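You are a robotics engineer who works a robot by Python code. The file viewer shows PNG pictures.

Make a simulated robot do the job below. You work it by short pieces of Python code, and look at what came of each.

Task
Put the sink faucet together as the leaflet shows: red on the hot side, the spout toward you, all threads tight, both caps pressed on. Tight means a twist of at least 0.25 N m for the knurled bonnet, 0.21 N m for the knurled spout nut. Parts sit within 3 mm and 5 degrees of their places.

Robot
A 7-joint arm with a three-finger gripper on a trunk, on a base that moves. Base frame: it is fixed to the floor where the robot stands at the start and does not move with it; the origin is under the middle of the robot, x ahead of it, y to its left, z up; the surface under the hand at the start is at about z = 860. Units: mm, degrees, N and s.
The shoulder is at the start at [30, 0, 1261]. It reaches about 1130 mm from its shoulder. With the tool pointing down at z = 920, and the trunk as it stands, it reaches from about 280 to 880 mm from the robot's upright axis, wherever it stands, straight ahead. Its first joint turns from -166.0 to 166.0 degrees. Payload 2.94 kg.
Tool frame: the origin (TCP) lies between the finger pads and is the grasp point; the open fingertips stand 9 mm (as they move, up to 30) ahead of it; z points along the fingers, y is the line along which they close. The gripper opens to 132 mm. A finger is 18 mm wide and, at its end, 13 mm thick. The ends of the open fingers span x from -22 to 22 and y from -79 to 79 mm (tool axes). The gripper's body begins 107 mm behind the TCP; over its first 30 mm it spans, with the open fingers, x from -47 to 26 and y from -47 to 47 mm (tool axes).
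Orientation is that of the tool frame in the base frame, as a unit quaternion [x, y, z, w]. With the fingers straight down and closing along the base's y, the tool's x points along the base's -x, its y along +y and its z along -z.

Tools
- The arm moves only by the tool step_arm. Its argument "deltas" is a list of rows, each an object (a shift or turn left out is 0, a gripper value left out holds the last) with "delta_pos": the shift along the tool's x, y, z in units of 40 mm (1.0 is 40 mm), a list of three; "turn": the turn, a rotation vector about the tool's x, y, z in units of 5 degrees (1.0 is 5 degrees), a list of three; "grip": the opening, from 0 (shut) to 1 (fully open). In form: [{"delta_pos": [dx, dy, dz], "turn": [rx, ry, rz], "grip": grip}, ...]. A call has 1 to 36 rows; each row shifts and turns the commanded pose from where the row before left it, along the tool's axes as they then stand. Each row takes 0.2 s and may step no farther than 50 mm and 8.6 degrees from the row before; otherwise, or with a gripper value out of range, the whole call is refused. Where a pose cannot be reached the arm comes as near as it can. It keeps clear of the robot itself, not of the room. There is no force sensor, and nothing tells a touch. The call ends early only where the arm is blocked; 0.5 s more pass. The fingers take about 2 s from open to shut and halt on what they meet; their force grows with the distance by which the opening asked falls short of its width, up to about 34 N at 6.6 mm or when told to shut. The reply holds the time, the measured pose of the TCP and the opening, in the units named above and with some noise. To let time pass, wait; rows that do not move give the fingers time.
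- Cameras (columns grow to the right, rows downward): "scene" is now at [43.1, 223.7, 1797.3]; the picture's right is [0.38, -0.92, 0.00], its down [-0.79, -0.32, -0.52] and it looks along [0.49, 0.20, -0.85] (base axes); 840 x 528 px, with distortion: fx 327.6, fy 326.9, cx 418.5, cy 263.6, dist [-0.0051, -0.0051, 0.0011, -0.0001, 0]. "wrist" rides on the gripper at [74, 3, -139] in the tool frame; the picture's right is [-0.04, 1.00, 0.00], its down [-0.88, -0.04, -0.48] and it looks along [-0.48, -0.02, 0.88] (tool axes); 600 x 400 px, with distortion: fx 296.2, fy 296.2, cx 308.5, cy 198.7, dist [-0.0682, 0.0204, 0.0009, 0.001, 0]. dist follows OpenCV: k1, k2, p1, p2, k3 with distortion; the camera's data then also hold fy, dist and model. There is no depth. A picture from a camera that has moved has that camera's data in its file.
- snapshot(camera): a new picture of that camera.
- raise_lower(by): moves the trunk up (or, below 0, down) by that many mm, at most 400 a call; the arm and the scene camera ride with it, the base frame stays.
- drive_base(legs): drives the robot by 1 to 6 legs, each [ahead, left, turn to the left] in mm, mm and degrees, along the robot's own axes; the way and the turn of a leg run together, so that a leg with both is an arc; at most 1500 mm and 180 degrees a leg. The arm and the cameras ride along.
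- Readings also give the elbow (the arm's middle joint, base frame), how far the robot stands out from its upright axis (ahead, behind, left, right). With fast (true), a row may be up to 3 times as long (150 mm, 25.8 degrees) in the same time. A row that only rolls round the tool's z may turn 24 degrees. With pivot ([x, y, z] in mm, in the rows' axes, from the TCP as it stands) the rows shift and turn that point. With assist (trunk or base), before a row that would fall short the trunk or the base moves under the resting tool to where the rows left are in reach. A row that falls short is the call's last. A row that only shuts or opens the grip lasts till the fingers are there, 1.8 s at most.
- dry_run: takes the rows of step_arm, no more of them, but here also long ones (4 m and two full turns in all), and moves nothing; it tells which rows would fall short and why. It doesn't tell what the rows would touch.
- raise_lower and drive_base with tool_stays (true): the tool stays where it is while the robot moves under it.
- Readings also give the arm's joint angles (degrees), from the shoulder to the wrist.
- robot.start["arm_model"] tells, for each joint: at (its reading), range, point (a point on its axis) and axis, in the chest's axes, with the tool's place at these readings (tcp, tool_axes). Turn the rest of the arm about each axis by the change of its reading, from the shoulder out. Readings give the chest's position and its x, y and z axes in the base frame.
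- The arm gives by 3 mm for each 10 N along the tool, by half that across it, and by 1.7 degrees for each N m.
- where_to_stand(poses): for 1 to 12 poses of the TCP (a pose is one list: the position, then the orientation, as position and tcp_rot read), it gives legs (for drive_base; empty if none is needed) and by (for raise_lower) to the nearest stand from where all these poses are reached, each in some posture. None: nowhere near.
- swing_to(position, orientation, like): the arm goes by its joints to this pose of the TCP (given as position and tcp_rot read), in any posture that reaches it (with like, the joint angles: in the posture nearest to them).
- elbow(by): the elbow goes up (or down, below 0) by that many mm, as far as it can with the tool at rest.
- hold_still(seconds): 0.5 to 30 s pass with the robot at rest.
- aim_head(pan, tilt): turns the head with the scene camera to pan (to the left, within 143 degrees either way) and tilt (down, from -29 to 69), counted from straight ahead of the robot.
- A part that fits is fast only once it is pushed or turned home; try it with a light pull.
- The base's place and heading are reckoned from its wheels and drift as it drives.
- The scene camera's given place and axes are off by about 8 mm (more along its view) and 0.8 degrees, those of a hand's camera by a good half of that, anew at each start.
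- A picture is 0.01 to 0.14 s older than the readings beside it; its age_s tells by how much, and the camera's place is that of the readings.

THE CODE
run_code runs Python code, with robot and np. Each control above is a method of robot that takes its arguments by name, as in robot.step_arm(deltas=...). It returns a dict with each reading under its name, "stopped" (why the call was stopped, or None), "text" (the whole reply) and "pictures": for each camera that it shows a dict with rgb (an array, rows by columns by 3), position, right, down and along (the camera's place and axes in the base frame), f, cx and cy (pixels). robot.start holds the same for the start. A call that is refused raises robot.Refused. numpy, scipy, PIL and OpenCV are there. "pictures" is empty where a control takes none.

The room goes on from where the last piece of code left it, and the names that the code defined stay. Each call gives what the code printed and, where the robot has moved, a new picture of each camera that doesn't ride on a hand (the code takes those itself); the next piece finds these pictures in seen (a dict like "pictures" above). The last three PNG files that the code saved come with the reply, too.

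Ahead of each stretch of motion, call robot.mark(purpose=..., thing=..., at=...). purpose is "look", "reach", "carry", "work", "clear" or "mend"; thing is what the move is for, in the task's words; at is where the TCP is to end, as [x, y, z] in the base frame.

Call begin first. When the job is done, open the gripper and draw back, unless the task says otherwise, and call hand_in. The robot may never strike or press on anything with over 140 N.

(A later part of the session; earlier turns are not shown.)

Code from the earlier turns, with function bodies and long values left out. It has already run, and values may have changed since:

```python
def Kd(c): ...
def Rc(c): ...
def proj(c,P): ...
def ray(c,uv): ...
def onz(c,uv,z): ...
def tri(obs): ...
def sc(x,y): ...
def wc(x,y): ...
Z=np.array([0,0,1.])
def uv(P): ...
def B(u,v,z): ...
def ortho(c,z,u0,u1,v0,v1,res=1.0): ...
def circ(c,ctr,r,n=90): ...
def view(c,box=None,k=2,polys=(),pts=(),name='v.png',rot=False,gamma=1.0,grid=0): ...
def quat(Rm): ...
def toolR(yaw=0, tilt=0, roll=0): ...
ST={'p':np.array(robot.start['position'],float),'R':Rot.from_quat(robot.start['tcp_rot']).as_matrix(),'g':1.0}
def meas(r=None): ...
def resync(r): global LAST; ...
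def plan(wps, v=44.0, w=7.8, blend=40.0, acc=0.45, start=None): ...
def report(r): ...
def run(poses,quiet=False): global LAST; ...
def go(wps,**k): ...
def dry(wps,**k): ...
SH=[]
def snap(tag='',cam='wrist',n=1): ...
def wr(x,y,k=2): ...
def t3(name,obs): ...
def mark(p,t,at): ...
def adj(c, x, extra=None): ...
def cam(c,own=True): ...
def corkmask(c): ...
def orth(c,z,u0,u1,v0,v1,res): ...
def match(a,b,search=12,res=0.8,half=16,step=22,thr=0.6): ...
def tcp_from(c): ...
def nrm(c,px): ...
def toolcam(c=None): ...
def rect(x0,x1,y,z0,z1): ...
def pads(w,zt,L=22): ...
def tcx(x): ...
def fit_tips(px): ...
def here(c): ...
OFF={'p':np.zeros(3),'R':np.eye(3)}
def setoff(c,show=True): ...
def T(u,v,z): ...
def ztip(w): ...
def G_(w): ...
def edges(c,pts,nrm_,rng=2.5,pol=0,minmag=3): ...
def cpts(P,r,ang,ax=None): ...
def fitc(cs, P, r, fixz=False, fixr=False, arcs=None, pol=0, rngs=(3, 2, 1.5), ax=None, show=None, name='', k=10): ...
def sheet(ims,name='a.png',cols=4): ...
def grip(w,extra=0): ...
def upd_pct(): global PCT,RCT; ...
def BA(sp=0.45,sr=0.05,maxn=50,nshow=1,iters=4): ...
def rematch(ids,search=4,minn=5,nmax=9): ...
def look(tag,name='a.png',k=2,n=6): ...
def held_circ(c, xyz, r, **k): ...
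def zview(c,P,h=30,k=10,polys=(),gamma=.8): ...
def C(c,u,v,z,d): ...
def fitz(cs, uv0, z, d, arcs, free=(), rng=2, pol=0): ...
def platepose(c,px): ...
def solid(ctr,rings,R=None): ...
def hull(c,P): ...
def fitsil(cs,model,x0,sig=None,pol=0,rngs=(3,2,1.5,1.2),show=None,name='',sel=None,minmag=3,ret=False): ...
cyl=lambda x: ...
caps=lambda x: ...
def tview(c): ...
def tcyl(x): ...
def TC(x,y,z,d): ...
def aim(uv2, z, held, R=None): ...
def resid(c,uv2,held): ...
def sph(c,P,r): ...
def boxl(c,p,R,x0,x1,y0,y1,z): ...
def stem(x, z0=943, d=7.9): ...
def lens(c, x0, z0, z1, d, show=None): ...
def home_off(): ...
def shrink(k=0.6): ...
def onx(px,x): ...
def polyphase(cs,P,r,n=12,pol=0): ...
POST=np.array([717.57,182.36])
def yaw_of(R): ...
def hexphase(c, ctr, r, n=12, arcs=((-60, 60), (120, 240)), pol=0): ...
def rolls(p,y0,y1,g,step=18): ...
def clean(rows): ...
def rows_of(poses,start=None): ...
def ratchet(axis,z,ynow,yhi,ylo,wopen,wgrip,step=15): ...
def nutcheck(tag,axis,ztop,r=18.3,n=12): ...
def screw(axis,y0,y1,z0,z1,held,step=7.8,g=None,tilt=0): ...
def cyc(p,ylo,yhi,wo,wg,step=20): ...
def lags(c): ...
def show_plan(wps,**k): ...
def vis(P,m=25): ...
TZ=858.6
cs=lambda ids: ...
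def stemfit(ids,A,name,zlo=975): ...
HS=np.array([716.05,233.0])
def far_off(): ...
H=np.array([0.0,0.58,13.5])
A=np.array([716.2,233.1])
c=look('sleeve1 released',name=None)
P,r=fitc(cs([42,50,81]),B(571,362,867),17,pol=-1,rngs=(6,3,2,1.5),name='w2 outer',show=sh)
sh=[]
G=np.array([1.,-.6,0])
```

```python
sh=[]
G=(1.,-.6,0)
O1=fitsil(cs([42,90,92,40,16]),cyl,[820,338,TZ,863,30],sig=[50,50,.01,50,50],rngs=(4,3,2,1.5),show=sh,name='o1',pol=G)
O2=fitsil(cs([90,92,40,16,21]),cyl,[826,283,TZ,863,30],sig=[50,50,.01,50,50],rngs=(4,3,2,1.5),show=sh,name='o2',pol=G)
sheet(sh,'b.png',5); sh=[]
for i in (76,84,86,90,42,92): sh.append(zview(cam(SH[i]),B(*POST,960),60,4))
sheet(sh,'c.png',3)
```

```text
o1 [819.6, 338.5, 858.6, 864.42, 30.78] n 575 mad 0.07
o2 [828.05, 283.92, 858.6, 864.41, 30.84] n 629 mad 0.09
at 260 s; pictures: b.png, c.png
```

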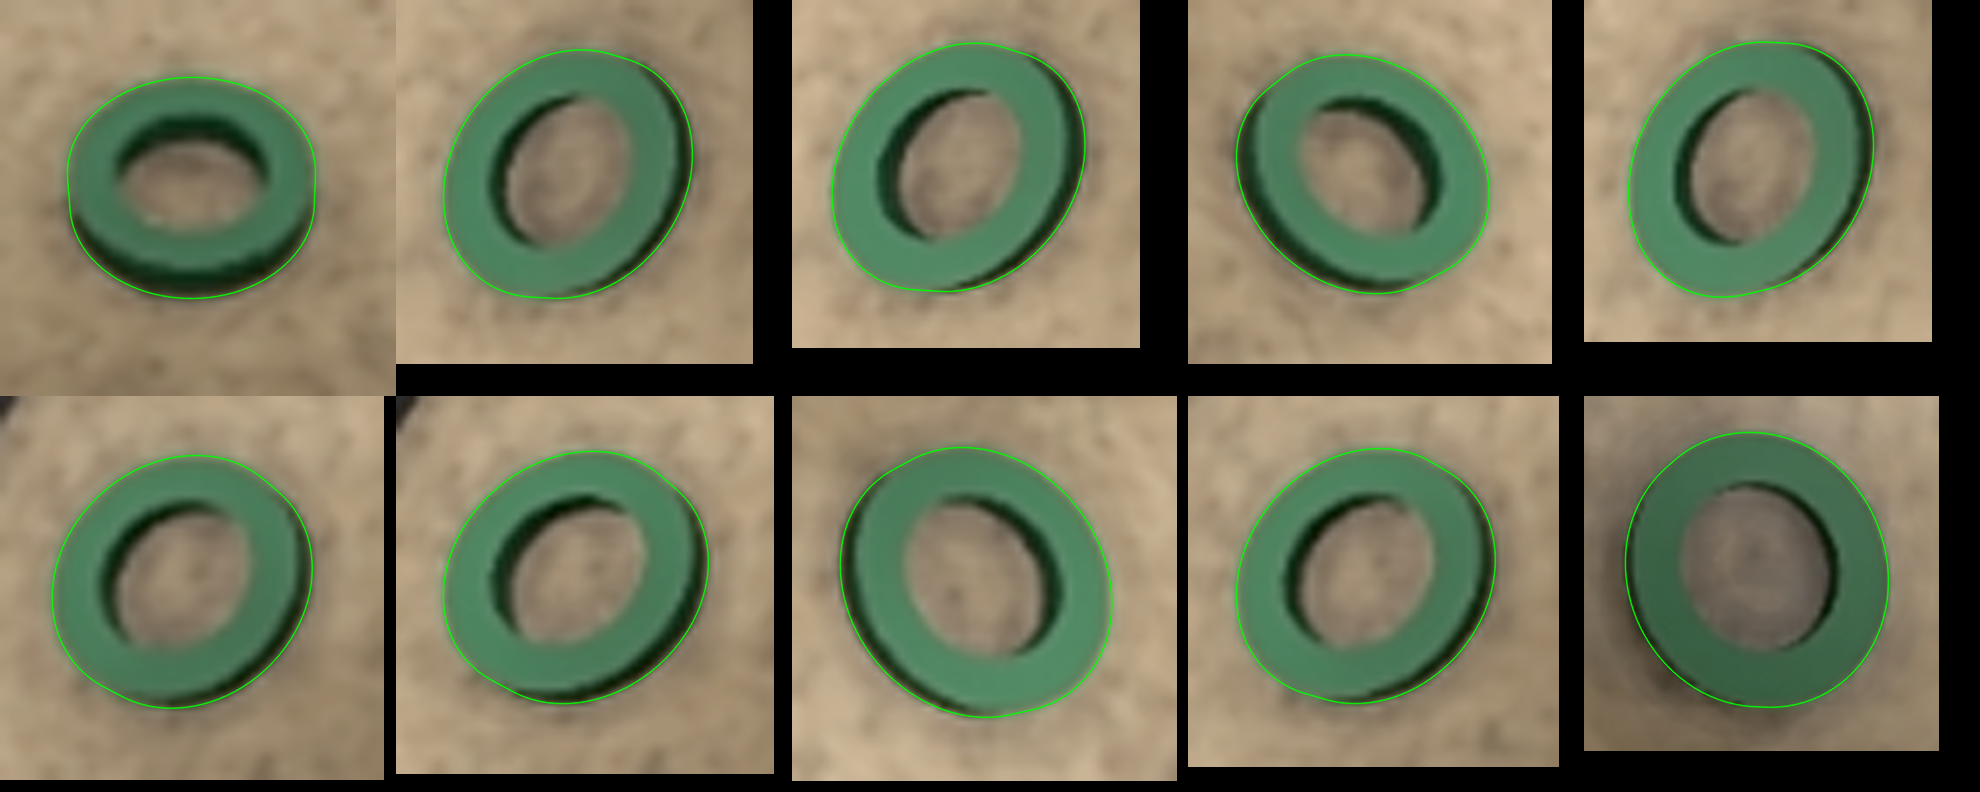

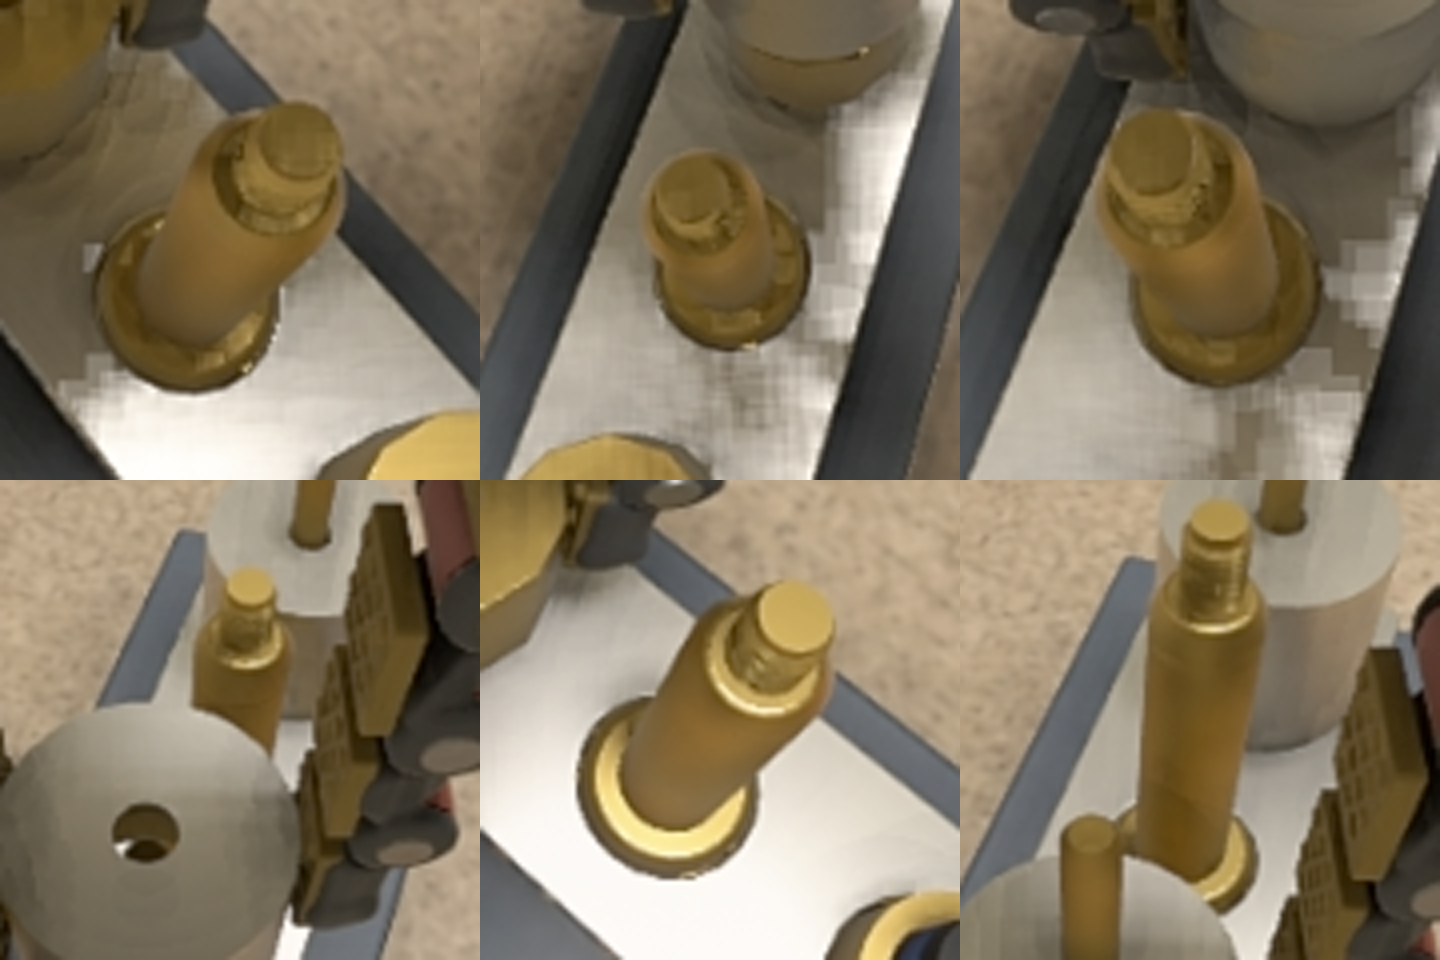

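```python
sh=[]
Pt,r=fitc(cs([42,76,86,90,92,84]),B(*POST,1001),4.4,name='stud top',show=sh,rngs=(2,1.5,1))
Pc,r=fitc(cs([42,76,86,84]),B(*POST,916.5),14.6,name='collar rim',show=sh,rngs=(2,1.5,1),pol=1)
sheet(sh,'a.png',5)
W1=np.array([552.0,442.2]); W2=np.array([567.6,360.3]); O1=np.array(O1[:2]); O2=np.array(O2[:2])
home_off(); OFF['p']=B(1.0,2.3,0)-B(0,0,0)
R=toolR(-90)
wps=[(ST['p']+Z*62,toolR(-72),G_(54)),(T(660,285,1030),toolR(-80),G_(50)),(T(*W2,930),R,G_(44)),(aim(W2,890.8,(0,0.4,25),R),R,G_(43),18)]
ps=plan(wps,blend=22); print([np.round(uv(q[0])).tolist() for q in ps]); dry(wps,blend=22)
```

```text
stud top uvz [717.97, 182.29, 1001.01] dia 8.34 n 379 mad 0.39
collar rim uvz [717.73, 182.02, 916.18] dia 31.27 n 196 mad 0.14
[[715.0, 231.0, 991.0], [710.0, 235.0, 1028.0], [679.0, 264.0, 1031.0], [649.0, 291.0, 1019.0], [623.0, 312.0, 991.0], [598.0, 333.0, 964.0], [573.0, 353.0, 935.0], [566.0, 358.0, 915.0], [566.0, 358.0, 899.0], [566.0, 358.0, 891.0]]
10 rows; every row is in reach
at 260 s; pictures: scene, a.png
```

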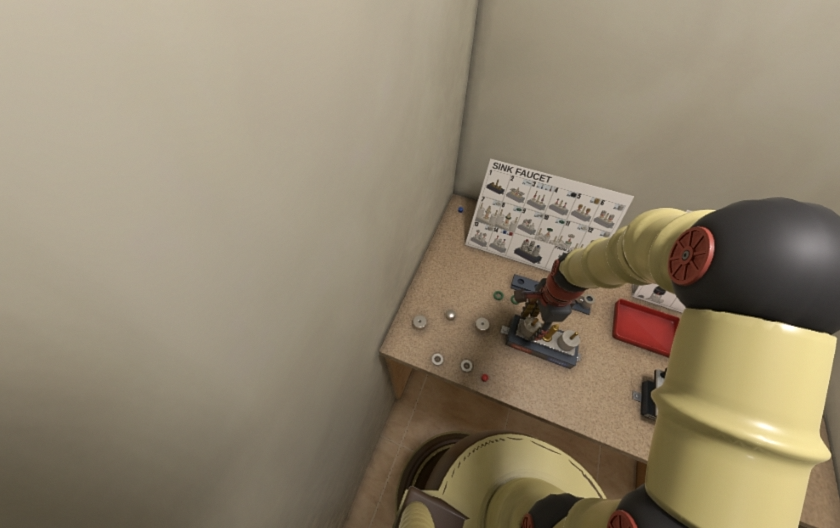

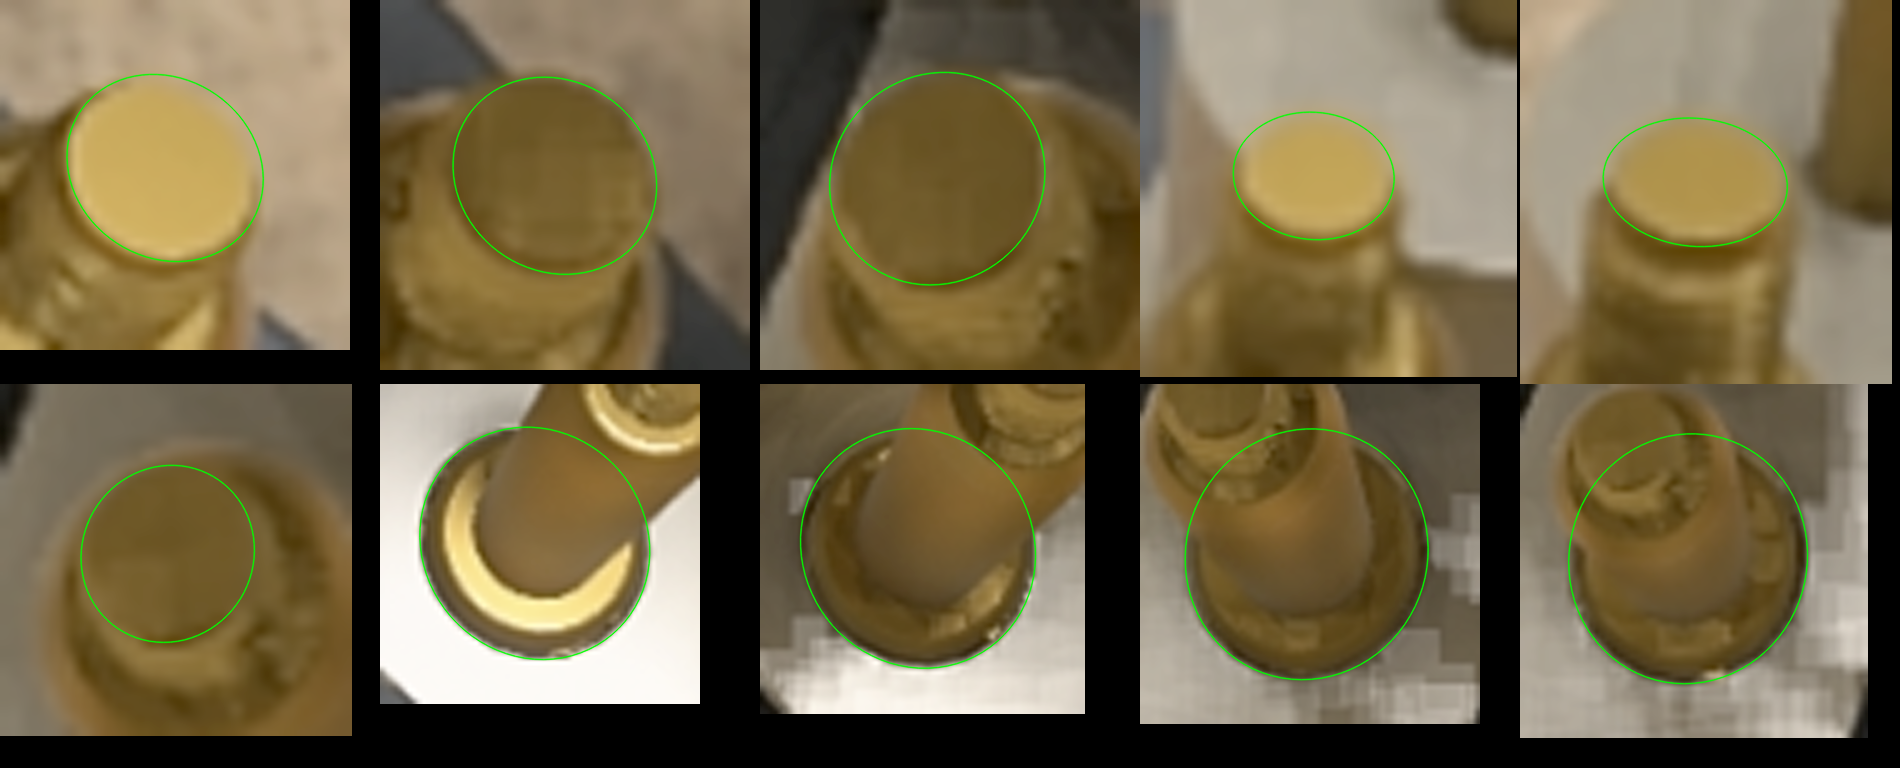

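```python
mark('reach','white washer',B(*W2,889.3))
wps=[(ST['p']+Z*76,toolR(-72),G_(54)),(T(660,285,1040),toolR(-80),G_(50)),(T(*W2,932),R,G_(44)),(aim(W2,891,(0,0.4,25),R),R,G_(43),18)]
go(wps,blend=22)
c=look('at washer2',k=2)
P,r=fitc([cam(c)],B(*W2,866.5),16,pol=-1,fixz=True,name='w2')
resid(c,uv(P)[:2],(0,0.4,25));
```

```text
t 263.3 uvz [564.8 361.5 890. ] err(uvz) [-1.4  3.5 -1. ] rot err [-0.41, -0.03, -0.27] w 42.6 J [-32.6, 6.2, 53.4, 111.0, -0.7, 9.5, 123.6] stopped None
cam in tool [77.98, 2.36, -142.49] rot [0.43, -0.14, -0.37] table 858.56 sd [0.06, 0.27, 0.48, 0.01, 0.01, 0.01, 0.56] mad 0.17
  93 at washer2 ex [1.05, -0.23, 0.44, 0.06, -0.01, 0.01] sd [0.11, 0.1, 0.1] links 240
true tcp [567.13, 360.72, 889.98] off [0.92, 2.64, -1.02] rot(u,v,z) [-0.27, 0.14, -0.21] reading off [-1.4  3.5 -1. ]
w2 uvz [567.71, 360.28, 866.5] dia 31.91 n 74 mad 0.07
held point at [567.47, 360.6, 864.98] miss [-0.24, 0.32]
at 263 s; pictures: scene, a.png
```

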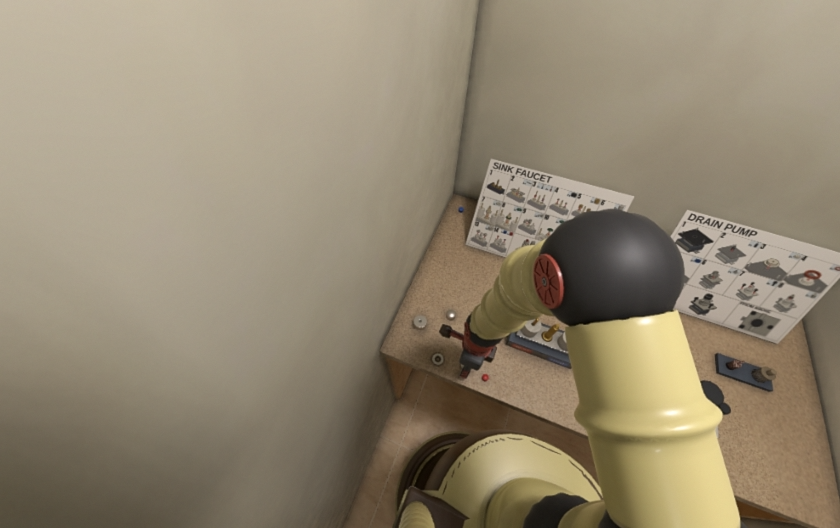

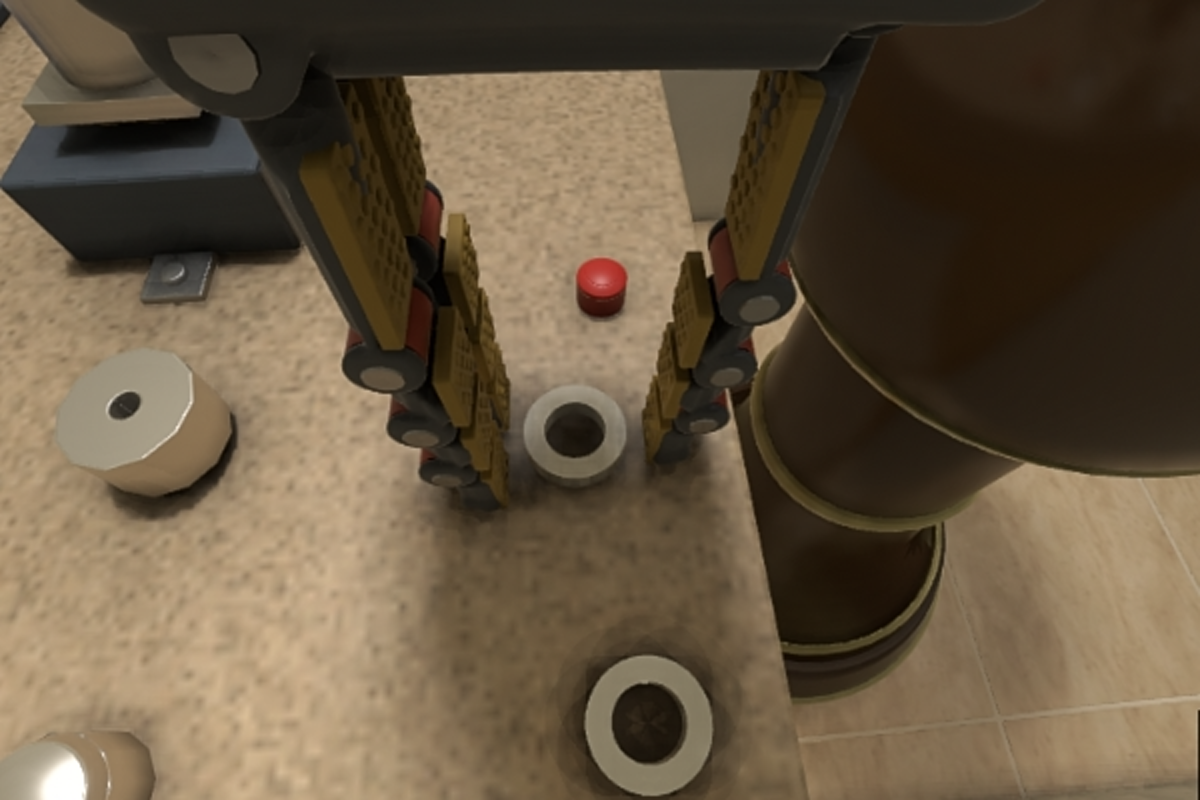

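```python
grip(26.5)
c=look('washer2 held',name=None)
zt=here(c)[0][2]-866.5
sh=[]
t,r=held_circ(c,(0,0.3,zt),16,fixz=True,show=sh,name='top',pol=-1)
t2,r2=held_circ(c,t,9.4,fixz=True,show=sh,name='hole',pol=1)
H=(t+t2)/2
# post axis from its outline
cams=cs([76,42,92,86,80,78])
def sel(n,p,nn):
    a=proj(cams[n],B(*POST,962)); b=proj(cams[n],B(*POST,984)); d=(b-a)/np.linalg.norm(b-a)
    return ((p-a)@d>0)&((p-b)@d<0)
x=fitsil(cams,cyl,[717.8,182.3,930,985,17],sig=[5,5,.01,.01,2],rngs=(2,1.5,1.2),sel=sel,name='post',show=sh)
sheet(sh,'a.png',4)
```

```text
t 264.4 uvz [565.4 361.7 890.5] err(uvz) [-0.8  3.7 -0.5] rot err [-0.11, -0.2, -0.21] w 31.0 J [-32.7, 6.0, 53.5, 111.1, -1.5, 9.2, 124.5] stopped None
cam in tool [77.99, 2.38, -142.47] rot [0.43, -0.14, -0.37] table 858.51 sd [0.06, 0.27, 0.48, 0.01, 0.01, 0.01, 0.56] mad 0.17
  94 washer2 held ex [1.19, 0.17, 0.09, 0.04, -0.06, -0.02] sd [0.1, 0.1, 0.09] links 306
true tcp [567.71, 361.07, 890.49] off [1.5, 2.99, -0.51] rot(u,v,z) [-0.19, -0.23, -0.21] reading off [-0.8  3.7 -0.5]
top uvz [568.23, 359.77, 866.5] dia 31.92 n 72 mad 0.11
   tool [-1.21, 0.43, 23.99]
hole uvz [568.24, 359.72, 866.5] dia 18.9 n 74 mad 0.06
   tool [-1.27, 0.43, 23.99]
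post [717.84, 182.13, 930.0, 985.0, 17.75] n 218 mad 0.22
at 264 s; pictures: scene, a.png
```

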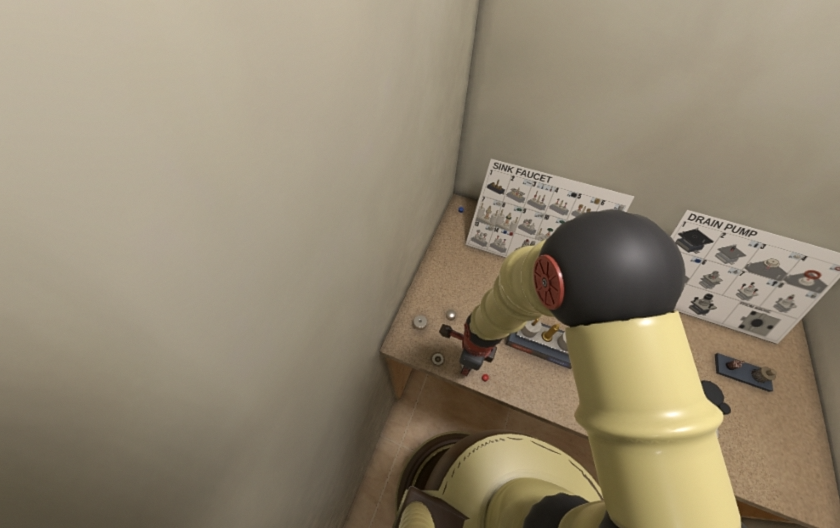

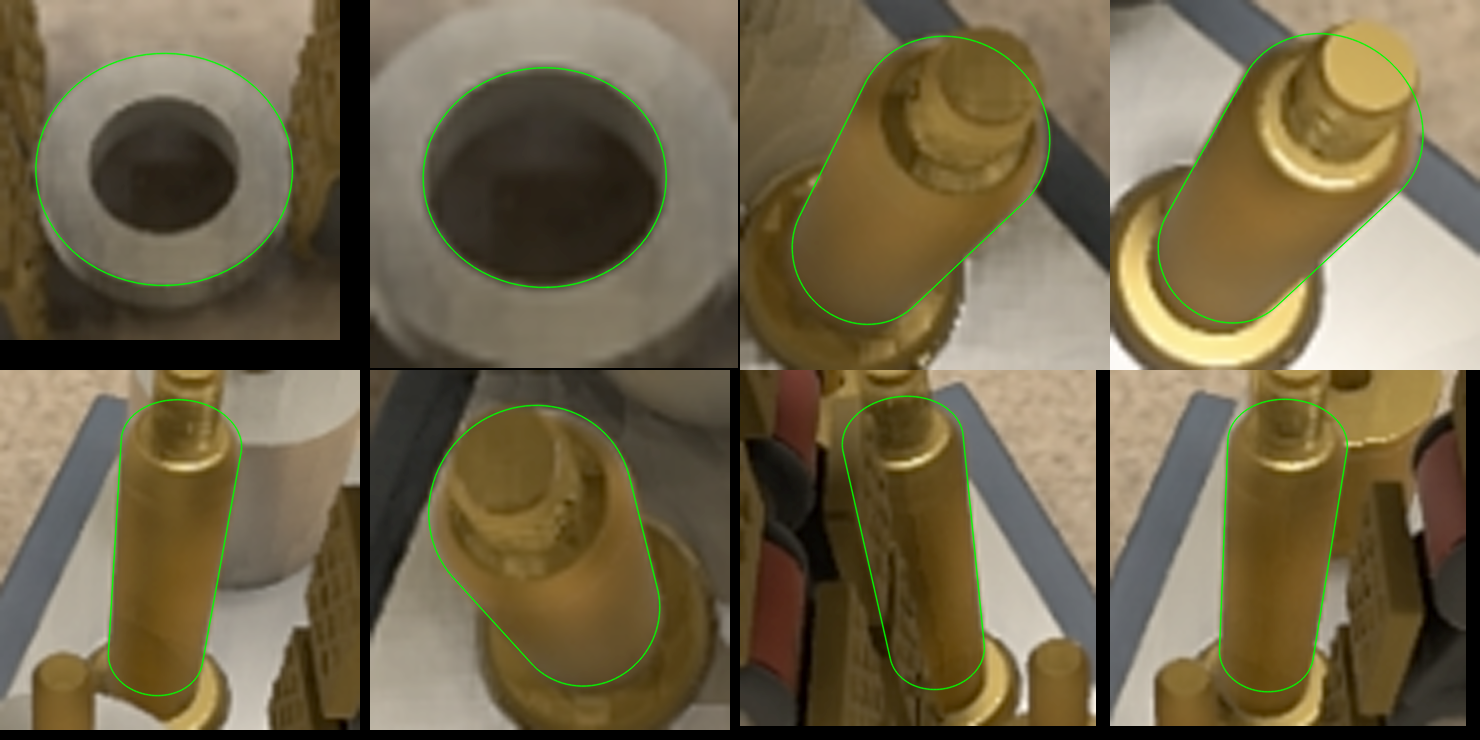

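```python
POST=np.array([717.85,182.2])
def near_off(): home_off(); OFF['p']=B(1.0,2.1,0.0)-B(0,0,0)
near_off()
mark('carry','white washer onto the post',B(*POST,952))
R=toolR(-89); p0=ST['p'].copy()
wps=[(p0+Z*45,R,None),(T(655,250,1050),R,None),(aim(POST,1050,H,R),R,None),(aim(POST,1025,H,R),R,None,16)]
ps=plan(wps,blend=18); print([np.round(uv(q[0])).tolist() for q in ps])
run(ps)
c=look('washer2 over post',k=2)
sh=[]
t,r=held_circ(c,H,16,fixz=True,show=sh,name='top',pol=-1)
t2,r2=held_circ(c,t,9.4,fixz=True,show=sh,name='hole',pol=1)
resid(c,POST,t); sheet(sh,'b.png')
```

```text
[[566.0, 358.0, 910.0], [574.0, 349.0, 946.0], [595.0, 323.0, 973.0], [615.0, 296.0, 1000.0], [636.0, 270.0, 1027.0], [659.0, 242.0, 1049.0], [689.0, 211.0, 1050.0], [715.0, 183.0, 1046.0], [716.0, 181.0, 1032.0], [716.0, 181.0, 1025.0]]
t 266.9 uvz [ 716.8  183.  1024.8] err(uvz) [ 0.4  1.5 -0.2] rot err [-0.26, 0.01, -0.34] w 30.6 J [-1.4, 2.0, 39.3, 106.9, -0.5, 31.7, 91.2] stopped None
cam in tool [77.99, 2.37, -142.47] rot [0.43, -0.14, -0.37] table 858.51 sd [0.06, 0.27, 0.48, 0.01, 0.01, 0.01, 0.56] mad 0.17
  95 washer2 over post ex [-0.68, 0.07, 0.14, -0.07, -0.06, -0.02] sd [0.09, 0.08, 0.07] links 1327
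true tcp [716.29, 183.12, 1025.09] off [-0.13, 1.72, 0.09] rot(u,v,z) [-0.35, 0.1, -0.37] reading off [ 0.4  1.5 -0.2]
top uvz [717.06, 181.42, 1001.11] dia 31.72 n 39 mad 0.5
   tool [-1.57, 0.8, 23.99]
hole uvz [717.02, 183.11, 1001.11] dia 18.86 n 70 mad 0.12
   tool [0.13, 0.77, 23.98]
held point at [717.06, 181.42, 1001.11] miss [-0.79, -0.78]
at 267 s; pictures: scene, a.png, b.png
```

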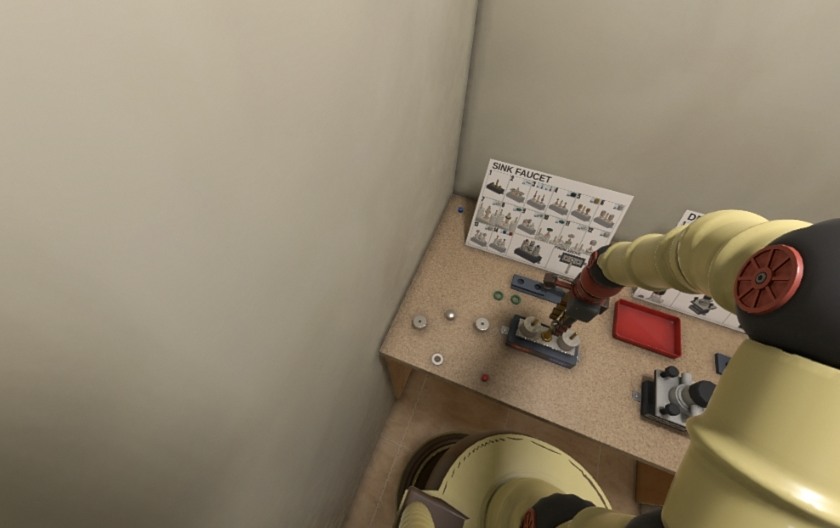

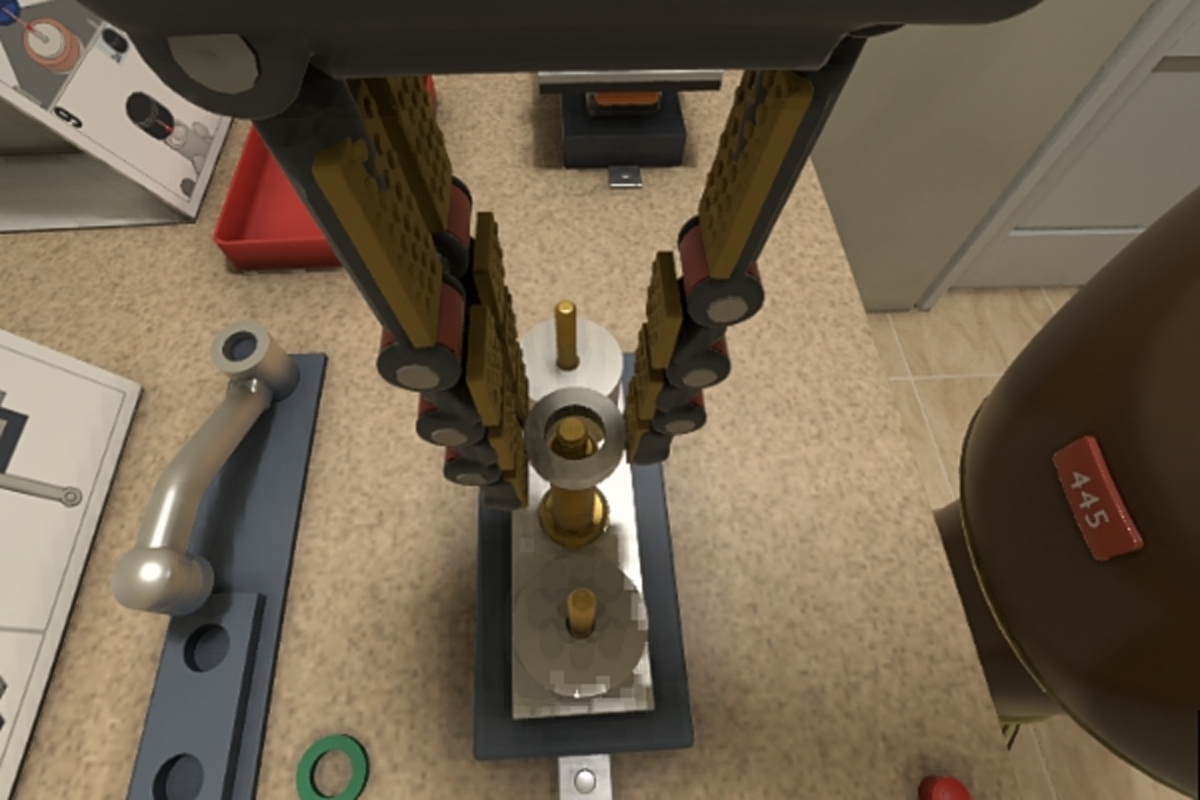

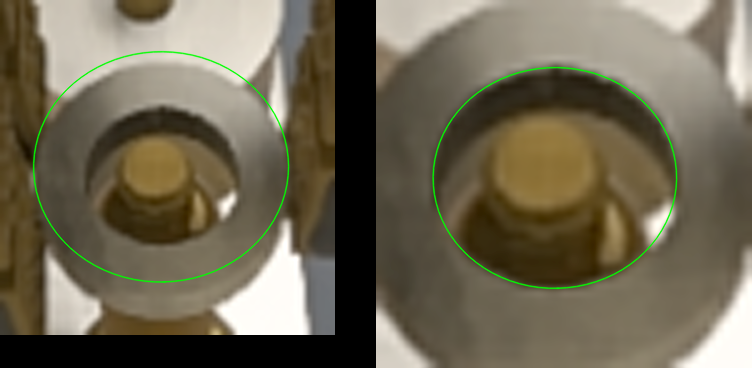

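```python
H=np.array([0.13,0.77,24.0]); sh=[]
t,r=held_circ(c,H,16,fixz=True,show=sh,name='top',pol=0,rngs=(1.5,1.2))
lens(c,H[:2],32,24,18.9,show=sh); sheet(sh,'b.png')
resid(c,POST,H)
shrink(0.8)
go([(aim(POST,1022,H),None,None,4),(aim(POST,1006,H),None,None,7)],blend=1)
c=look('washer2 entering',name=None)
t2,r2=held_circ(c,H,16,fixz=True,name='top',rngs=(1.5,1.2))
resid(c,POST,H); view(c,(230,100,400,250),6,name='a.png',rot=True,gamma=.7);
```

```text
top uvz [716.94, 183.07, 1001.09] dia 31.77 n 63 mad 0.11
   tool [0.08, 0.69, 24.0]
bore [0.88, 0.76] dia 20.09 mad 0.12
held point at [717.01, 183.12, 1001.09] miss [-0.84, 0.92]
t 268.2 uvz [ 717.   184.  1006.4] err(uvz) [-0.1  3.7  0.4] rot err [-0.36, 0.06, -0.44] w 30.6 J [-1.4, 4.0, 40.4, 105.9, -0.7, 29.8, 91.5] stopped None
cam in tool [77.98, 2.38, -142.46] rot [0.43, -0.14, -0.37] table 858.51 sd [0.06, 0.27, 0.48, 0.01, 0.01, 0.01, 0.56] mad 0.17
  96 washer2 entering ex [1.19, -0.33, -0.19, -0.07, -0.04, 0.0] sd [0.08, 0.07, 0.06] links 1622
true tcp [717.87, 182.47, 1006.48] off [0.77, 2.18, 0.47] rot(u,v,z) [-0.42, 0.25, -0.43] reading off [-0.1  3.7  0.4]
top uvz [718.45, 182.34, 982.48] dia 31.86 n 62 mad 0.14
   tool [0.04, 0.68, 24.0]
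held point at [718.54, 182.44, 982.48] miss [0.69, 0.24]
at 268 s; pictures: scene, b.png, a.png
```

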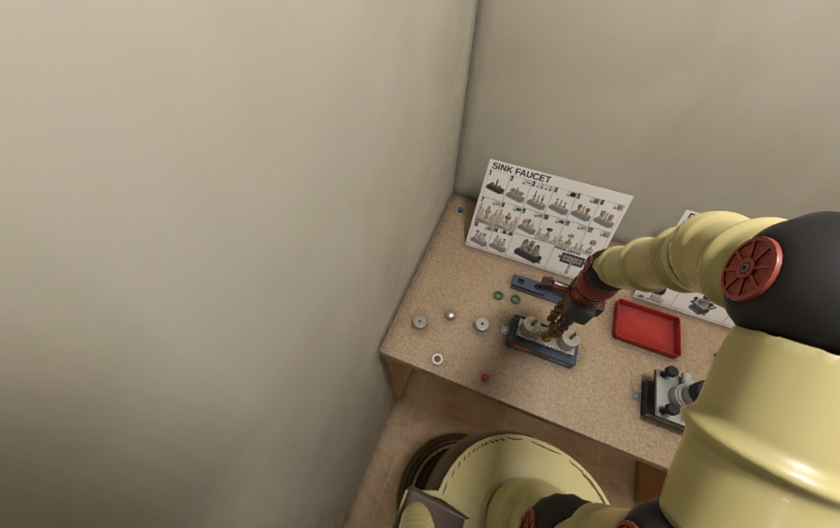

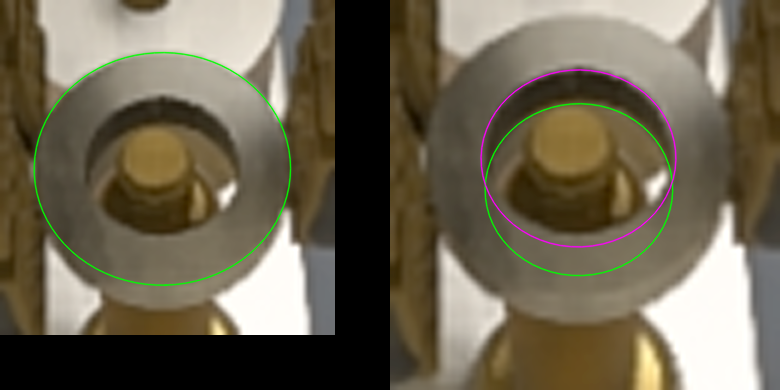

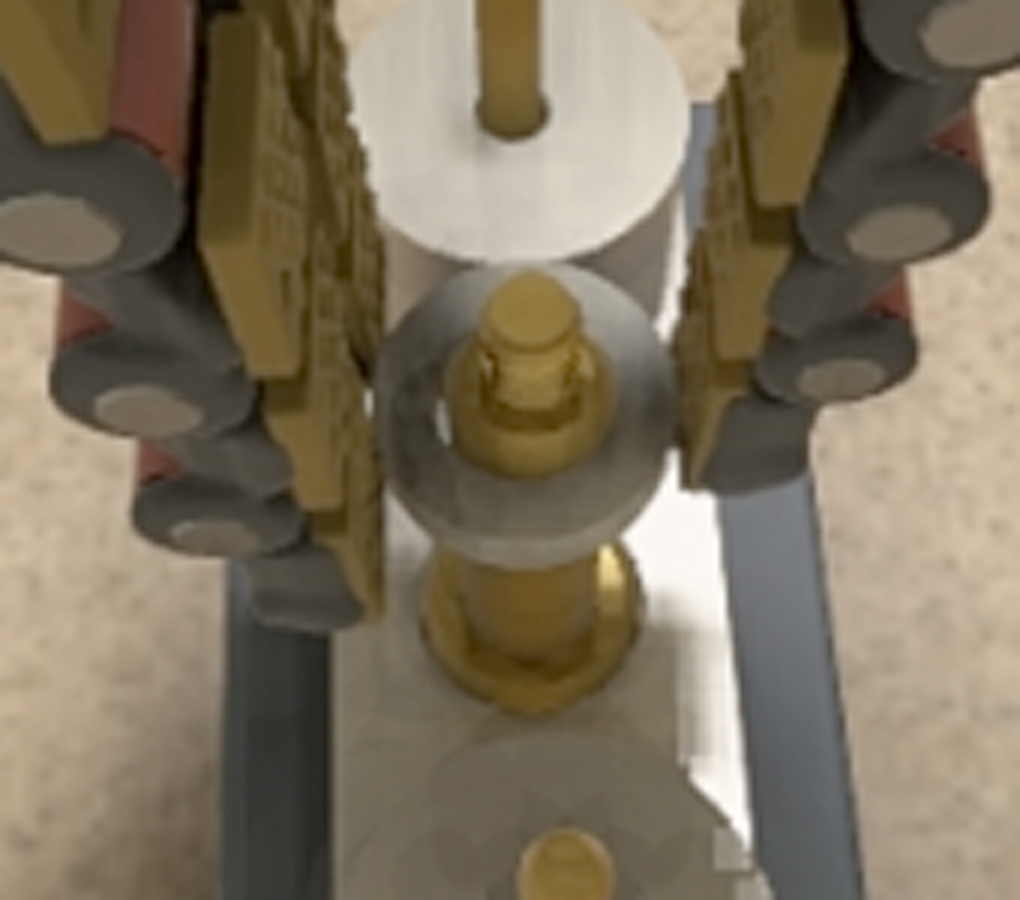

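```python
sh=[]
P,r=fitc(cs([42]),B(*POST,920),12.3,pol=-1,arcs=[[(150,380)]],rngs=(3,2,1.5),fixz=True,name='collar top',show=sh)
cc=cam(SH[42]); d=P-cc['position']; s_=((B(*POST,0)-cc['position'])[:2]@d[:2])/(d[:2]@d[:2]); zc=(cc['position']+s_*d)[2]; print('collar top z',zc)
shrink(0.85)
go([(aim(POST,zc+32.0,H),None,None,15)])
c=look('washer2 down',name=None)
t2,r2=held_circ(c,H,16,fixz=True,name='top',rngs=(1.5,1.2))
resid(c,POST,H); view(c,(200,80,430,280),5,name='a.png',rot=True,gamma=.7);
```

```text
collar top uvz [717.72, 182.48, 920.0] dia 25.69 n 37 mad 0.15
collar top z 919.595280198744
t 269.5 uvz [716.8 181.1 953.1] err(uvz) [0.3 1.1 1.8] rot err [0.05, -0.16, -0.34] w 30.6 J [-1.0, 8.7, 43.8, 104.0, 0.0, 23.1, 90.5] stopped None
cam in tool [77.99, 2.39, -142.46] rot [0.42, -0.14, -0.37] table 858.51 sd [0.06, 0.27, 0.48, 0.01, 0.01, 0.01, 0.56] mad 0.17
  97 washer2 down ex [0.56, 0.37, -0.39, -0.07, 0.01, -0.02] sd [0.06, 0.06, 0.06] links 1436
true tcp [717.36, 181.51, 952.55] off [0.91, 1.53, 1.3] rot(u,v,z) [-0.1, -0.09, -0.37] reading off [0.3 1.1 1.8]
top uvz [718.18, 181.56, 928.55] dia 31.81 n 53 mad 0.14
   tool [0.08, 0.79, 24.0]
held point at [718.16, 181.61, 928.55] miss [0.31, -0.59]
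at 270 s; pictures: scene, a.png
```

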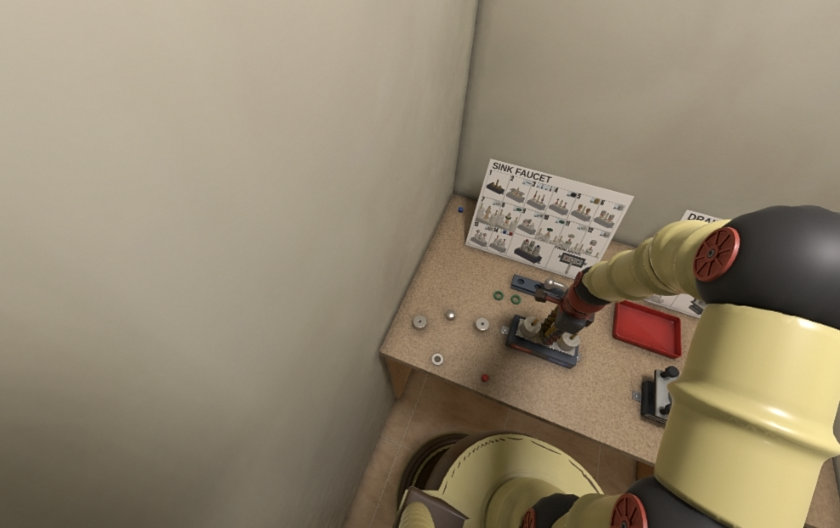

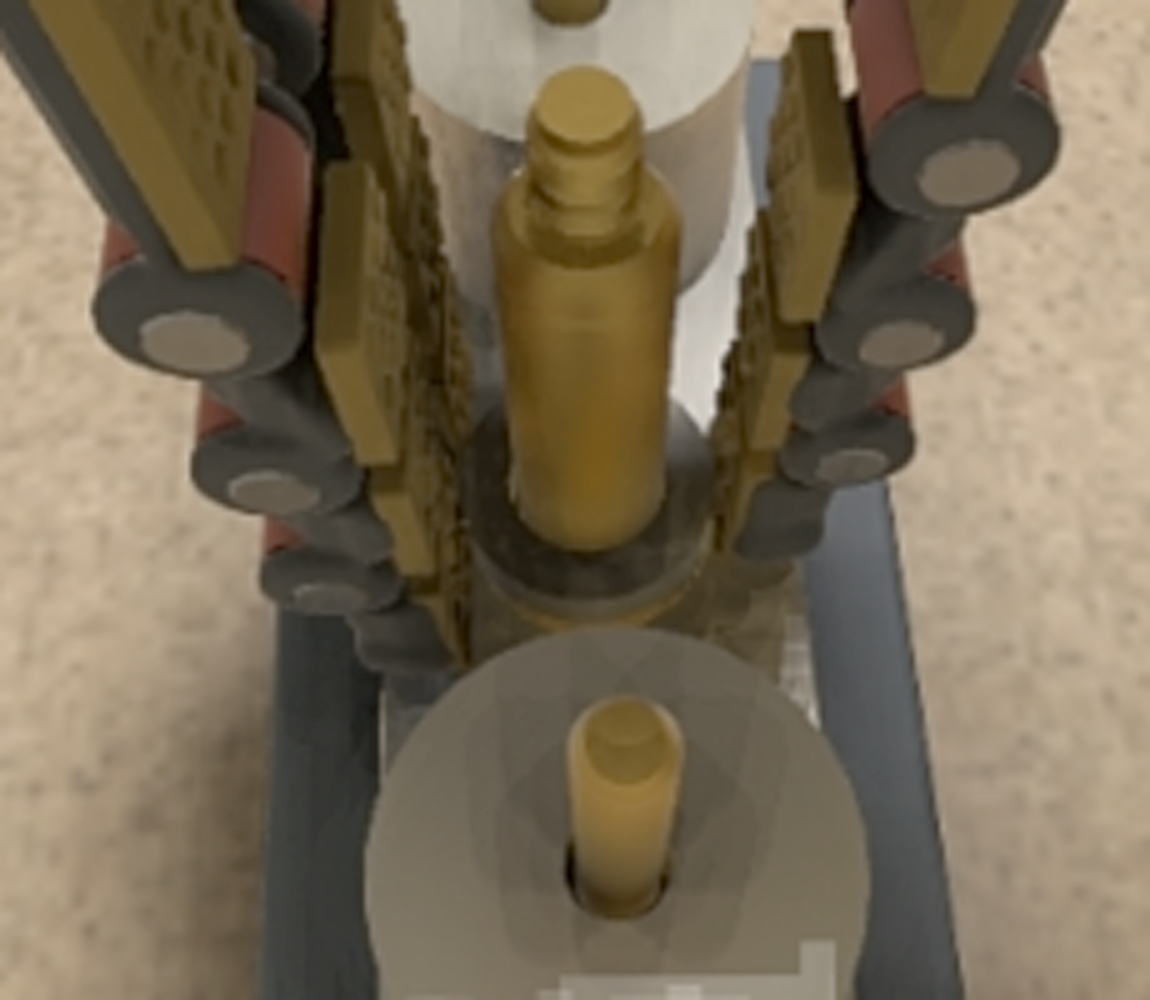

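```python
mark('clear','white washer',B(*POST,1045))
grip(42)
c=look('washer2 released',name=None)
fitc([cam(c)],B(718.1,181.7,928),16,fixr=True,name='washer on post',arcs=[[(20,160)]],rngs=(1.5,1.2))
def grid(c,us,vs,z):
    L=[]
    for u in us: L.append(proj(c,np.array([B(u,v,z) for v in np.linspace(vs[0],vs[-1],20)])))
    for v in vs: L.append(proj(c,np.array([B(u,v,z) for u in np.linspace(us[0],us[-1],20)])))
    return L
cc=cam(SH[90]); view(cc,(380,20,600,260),5,grid(cc,[860,880,900,920],[220,260,300,340],TZ),name='a.png',rot=True)
cc=cam(SH[95]); view(cc,(400,0,600,260),5,grid(cc,[860,880,900,920],[60,100,140,180,220,260],TZ),name='b.png',rot=True);
```

```text
t 270.5 uvz [718.1 180.4 951.2] err(uvz) [ 1.7  0.4 -0.1] rot err [0.05, -0.16, -0.34] w 41.8 J [-1.0, 8.7, 43.8, 104.0, -0.2, 23.0, 90.7] stopped None
cam in tool [78.0, 2.38, -142.46] rot [0.43, -0.14, -0.37] table 858.51 sd [0.06, 0.27, 0.48, 0.01, 0.01, 0.01, 0.55] mad 0.17
  98 washer2 released ex [-0.77, 0.41, 0.23, -0.0, -0.06, -0.07] sd [0.06, 0.06, 0.06] links 1486
true tcp [717.0, 181.05, 951.52] off [0.55, 1.07, 0.27] rot(u,v,z) [-0.14, -0.15, -0.39] reading off [ 1.7  0.4 -0.1]
washer on post uvz [717.44, 182.97, 932.66] dia 32.0 n 26 mad 0.13
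at 271 s; pictures: scene, a.png, b.png
```

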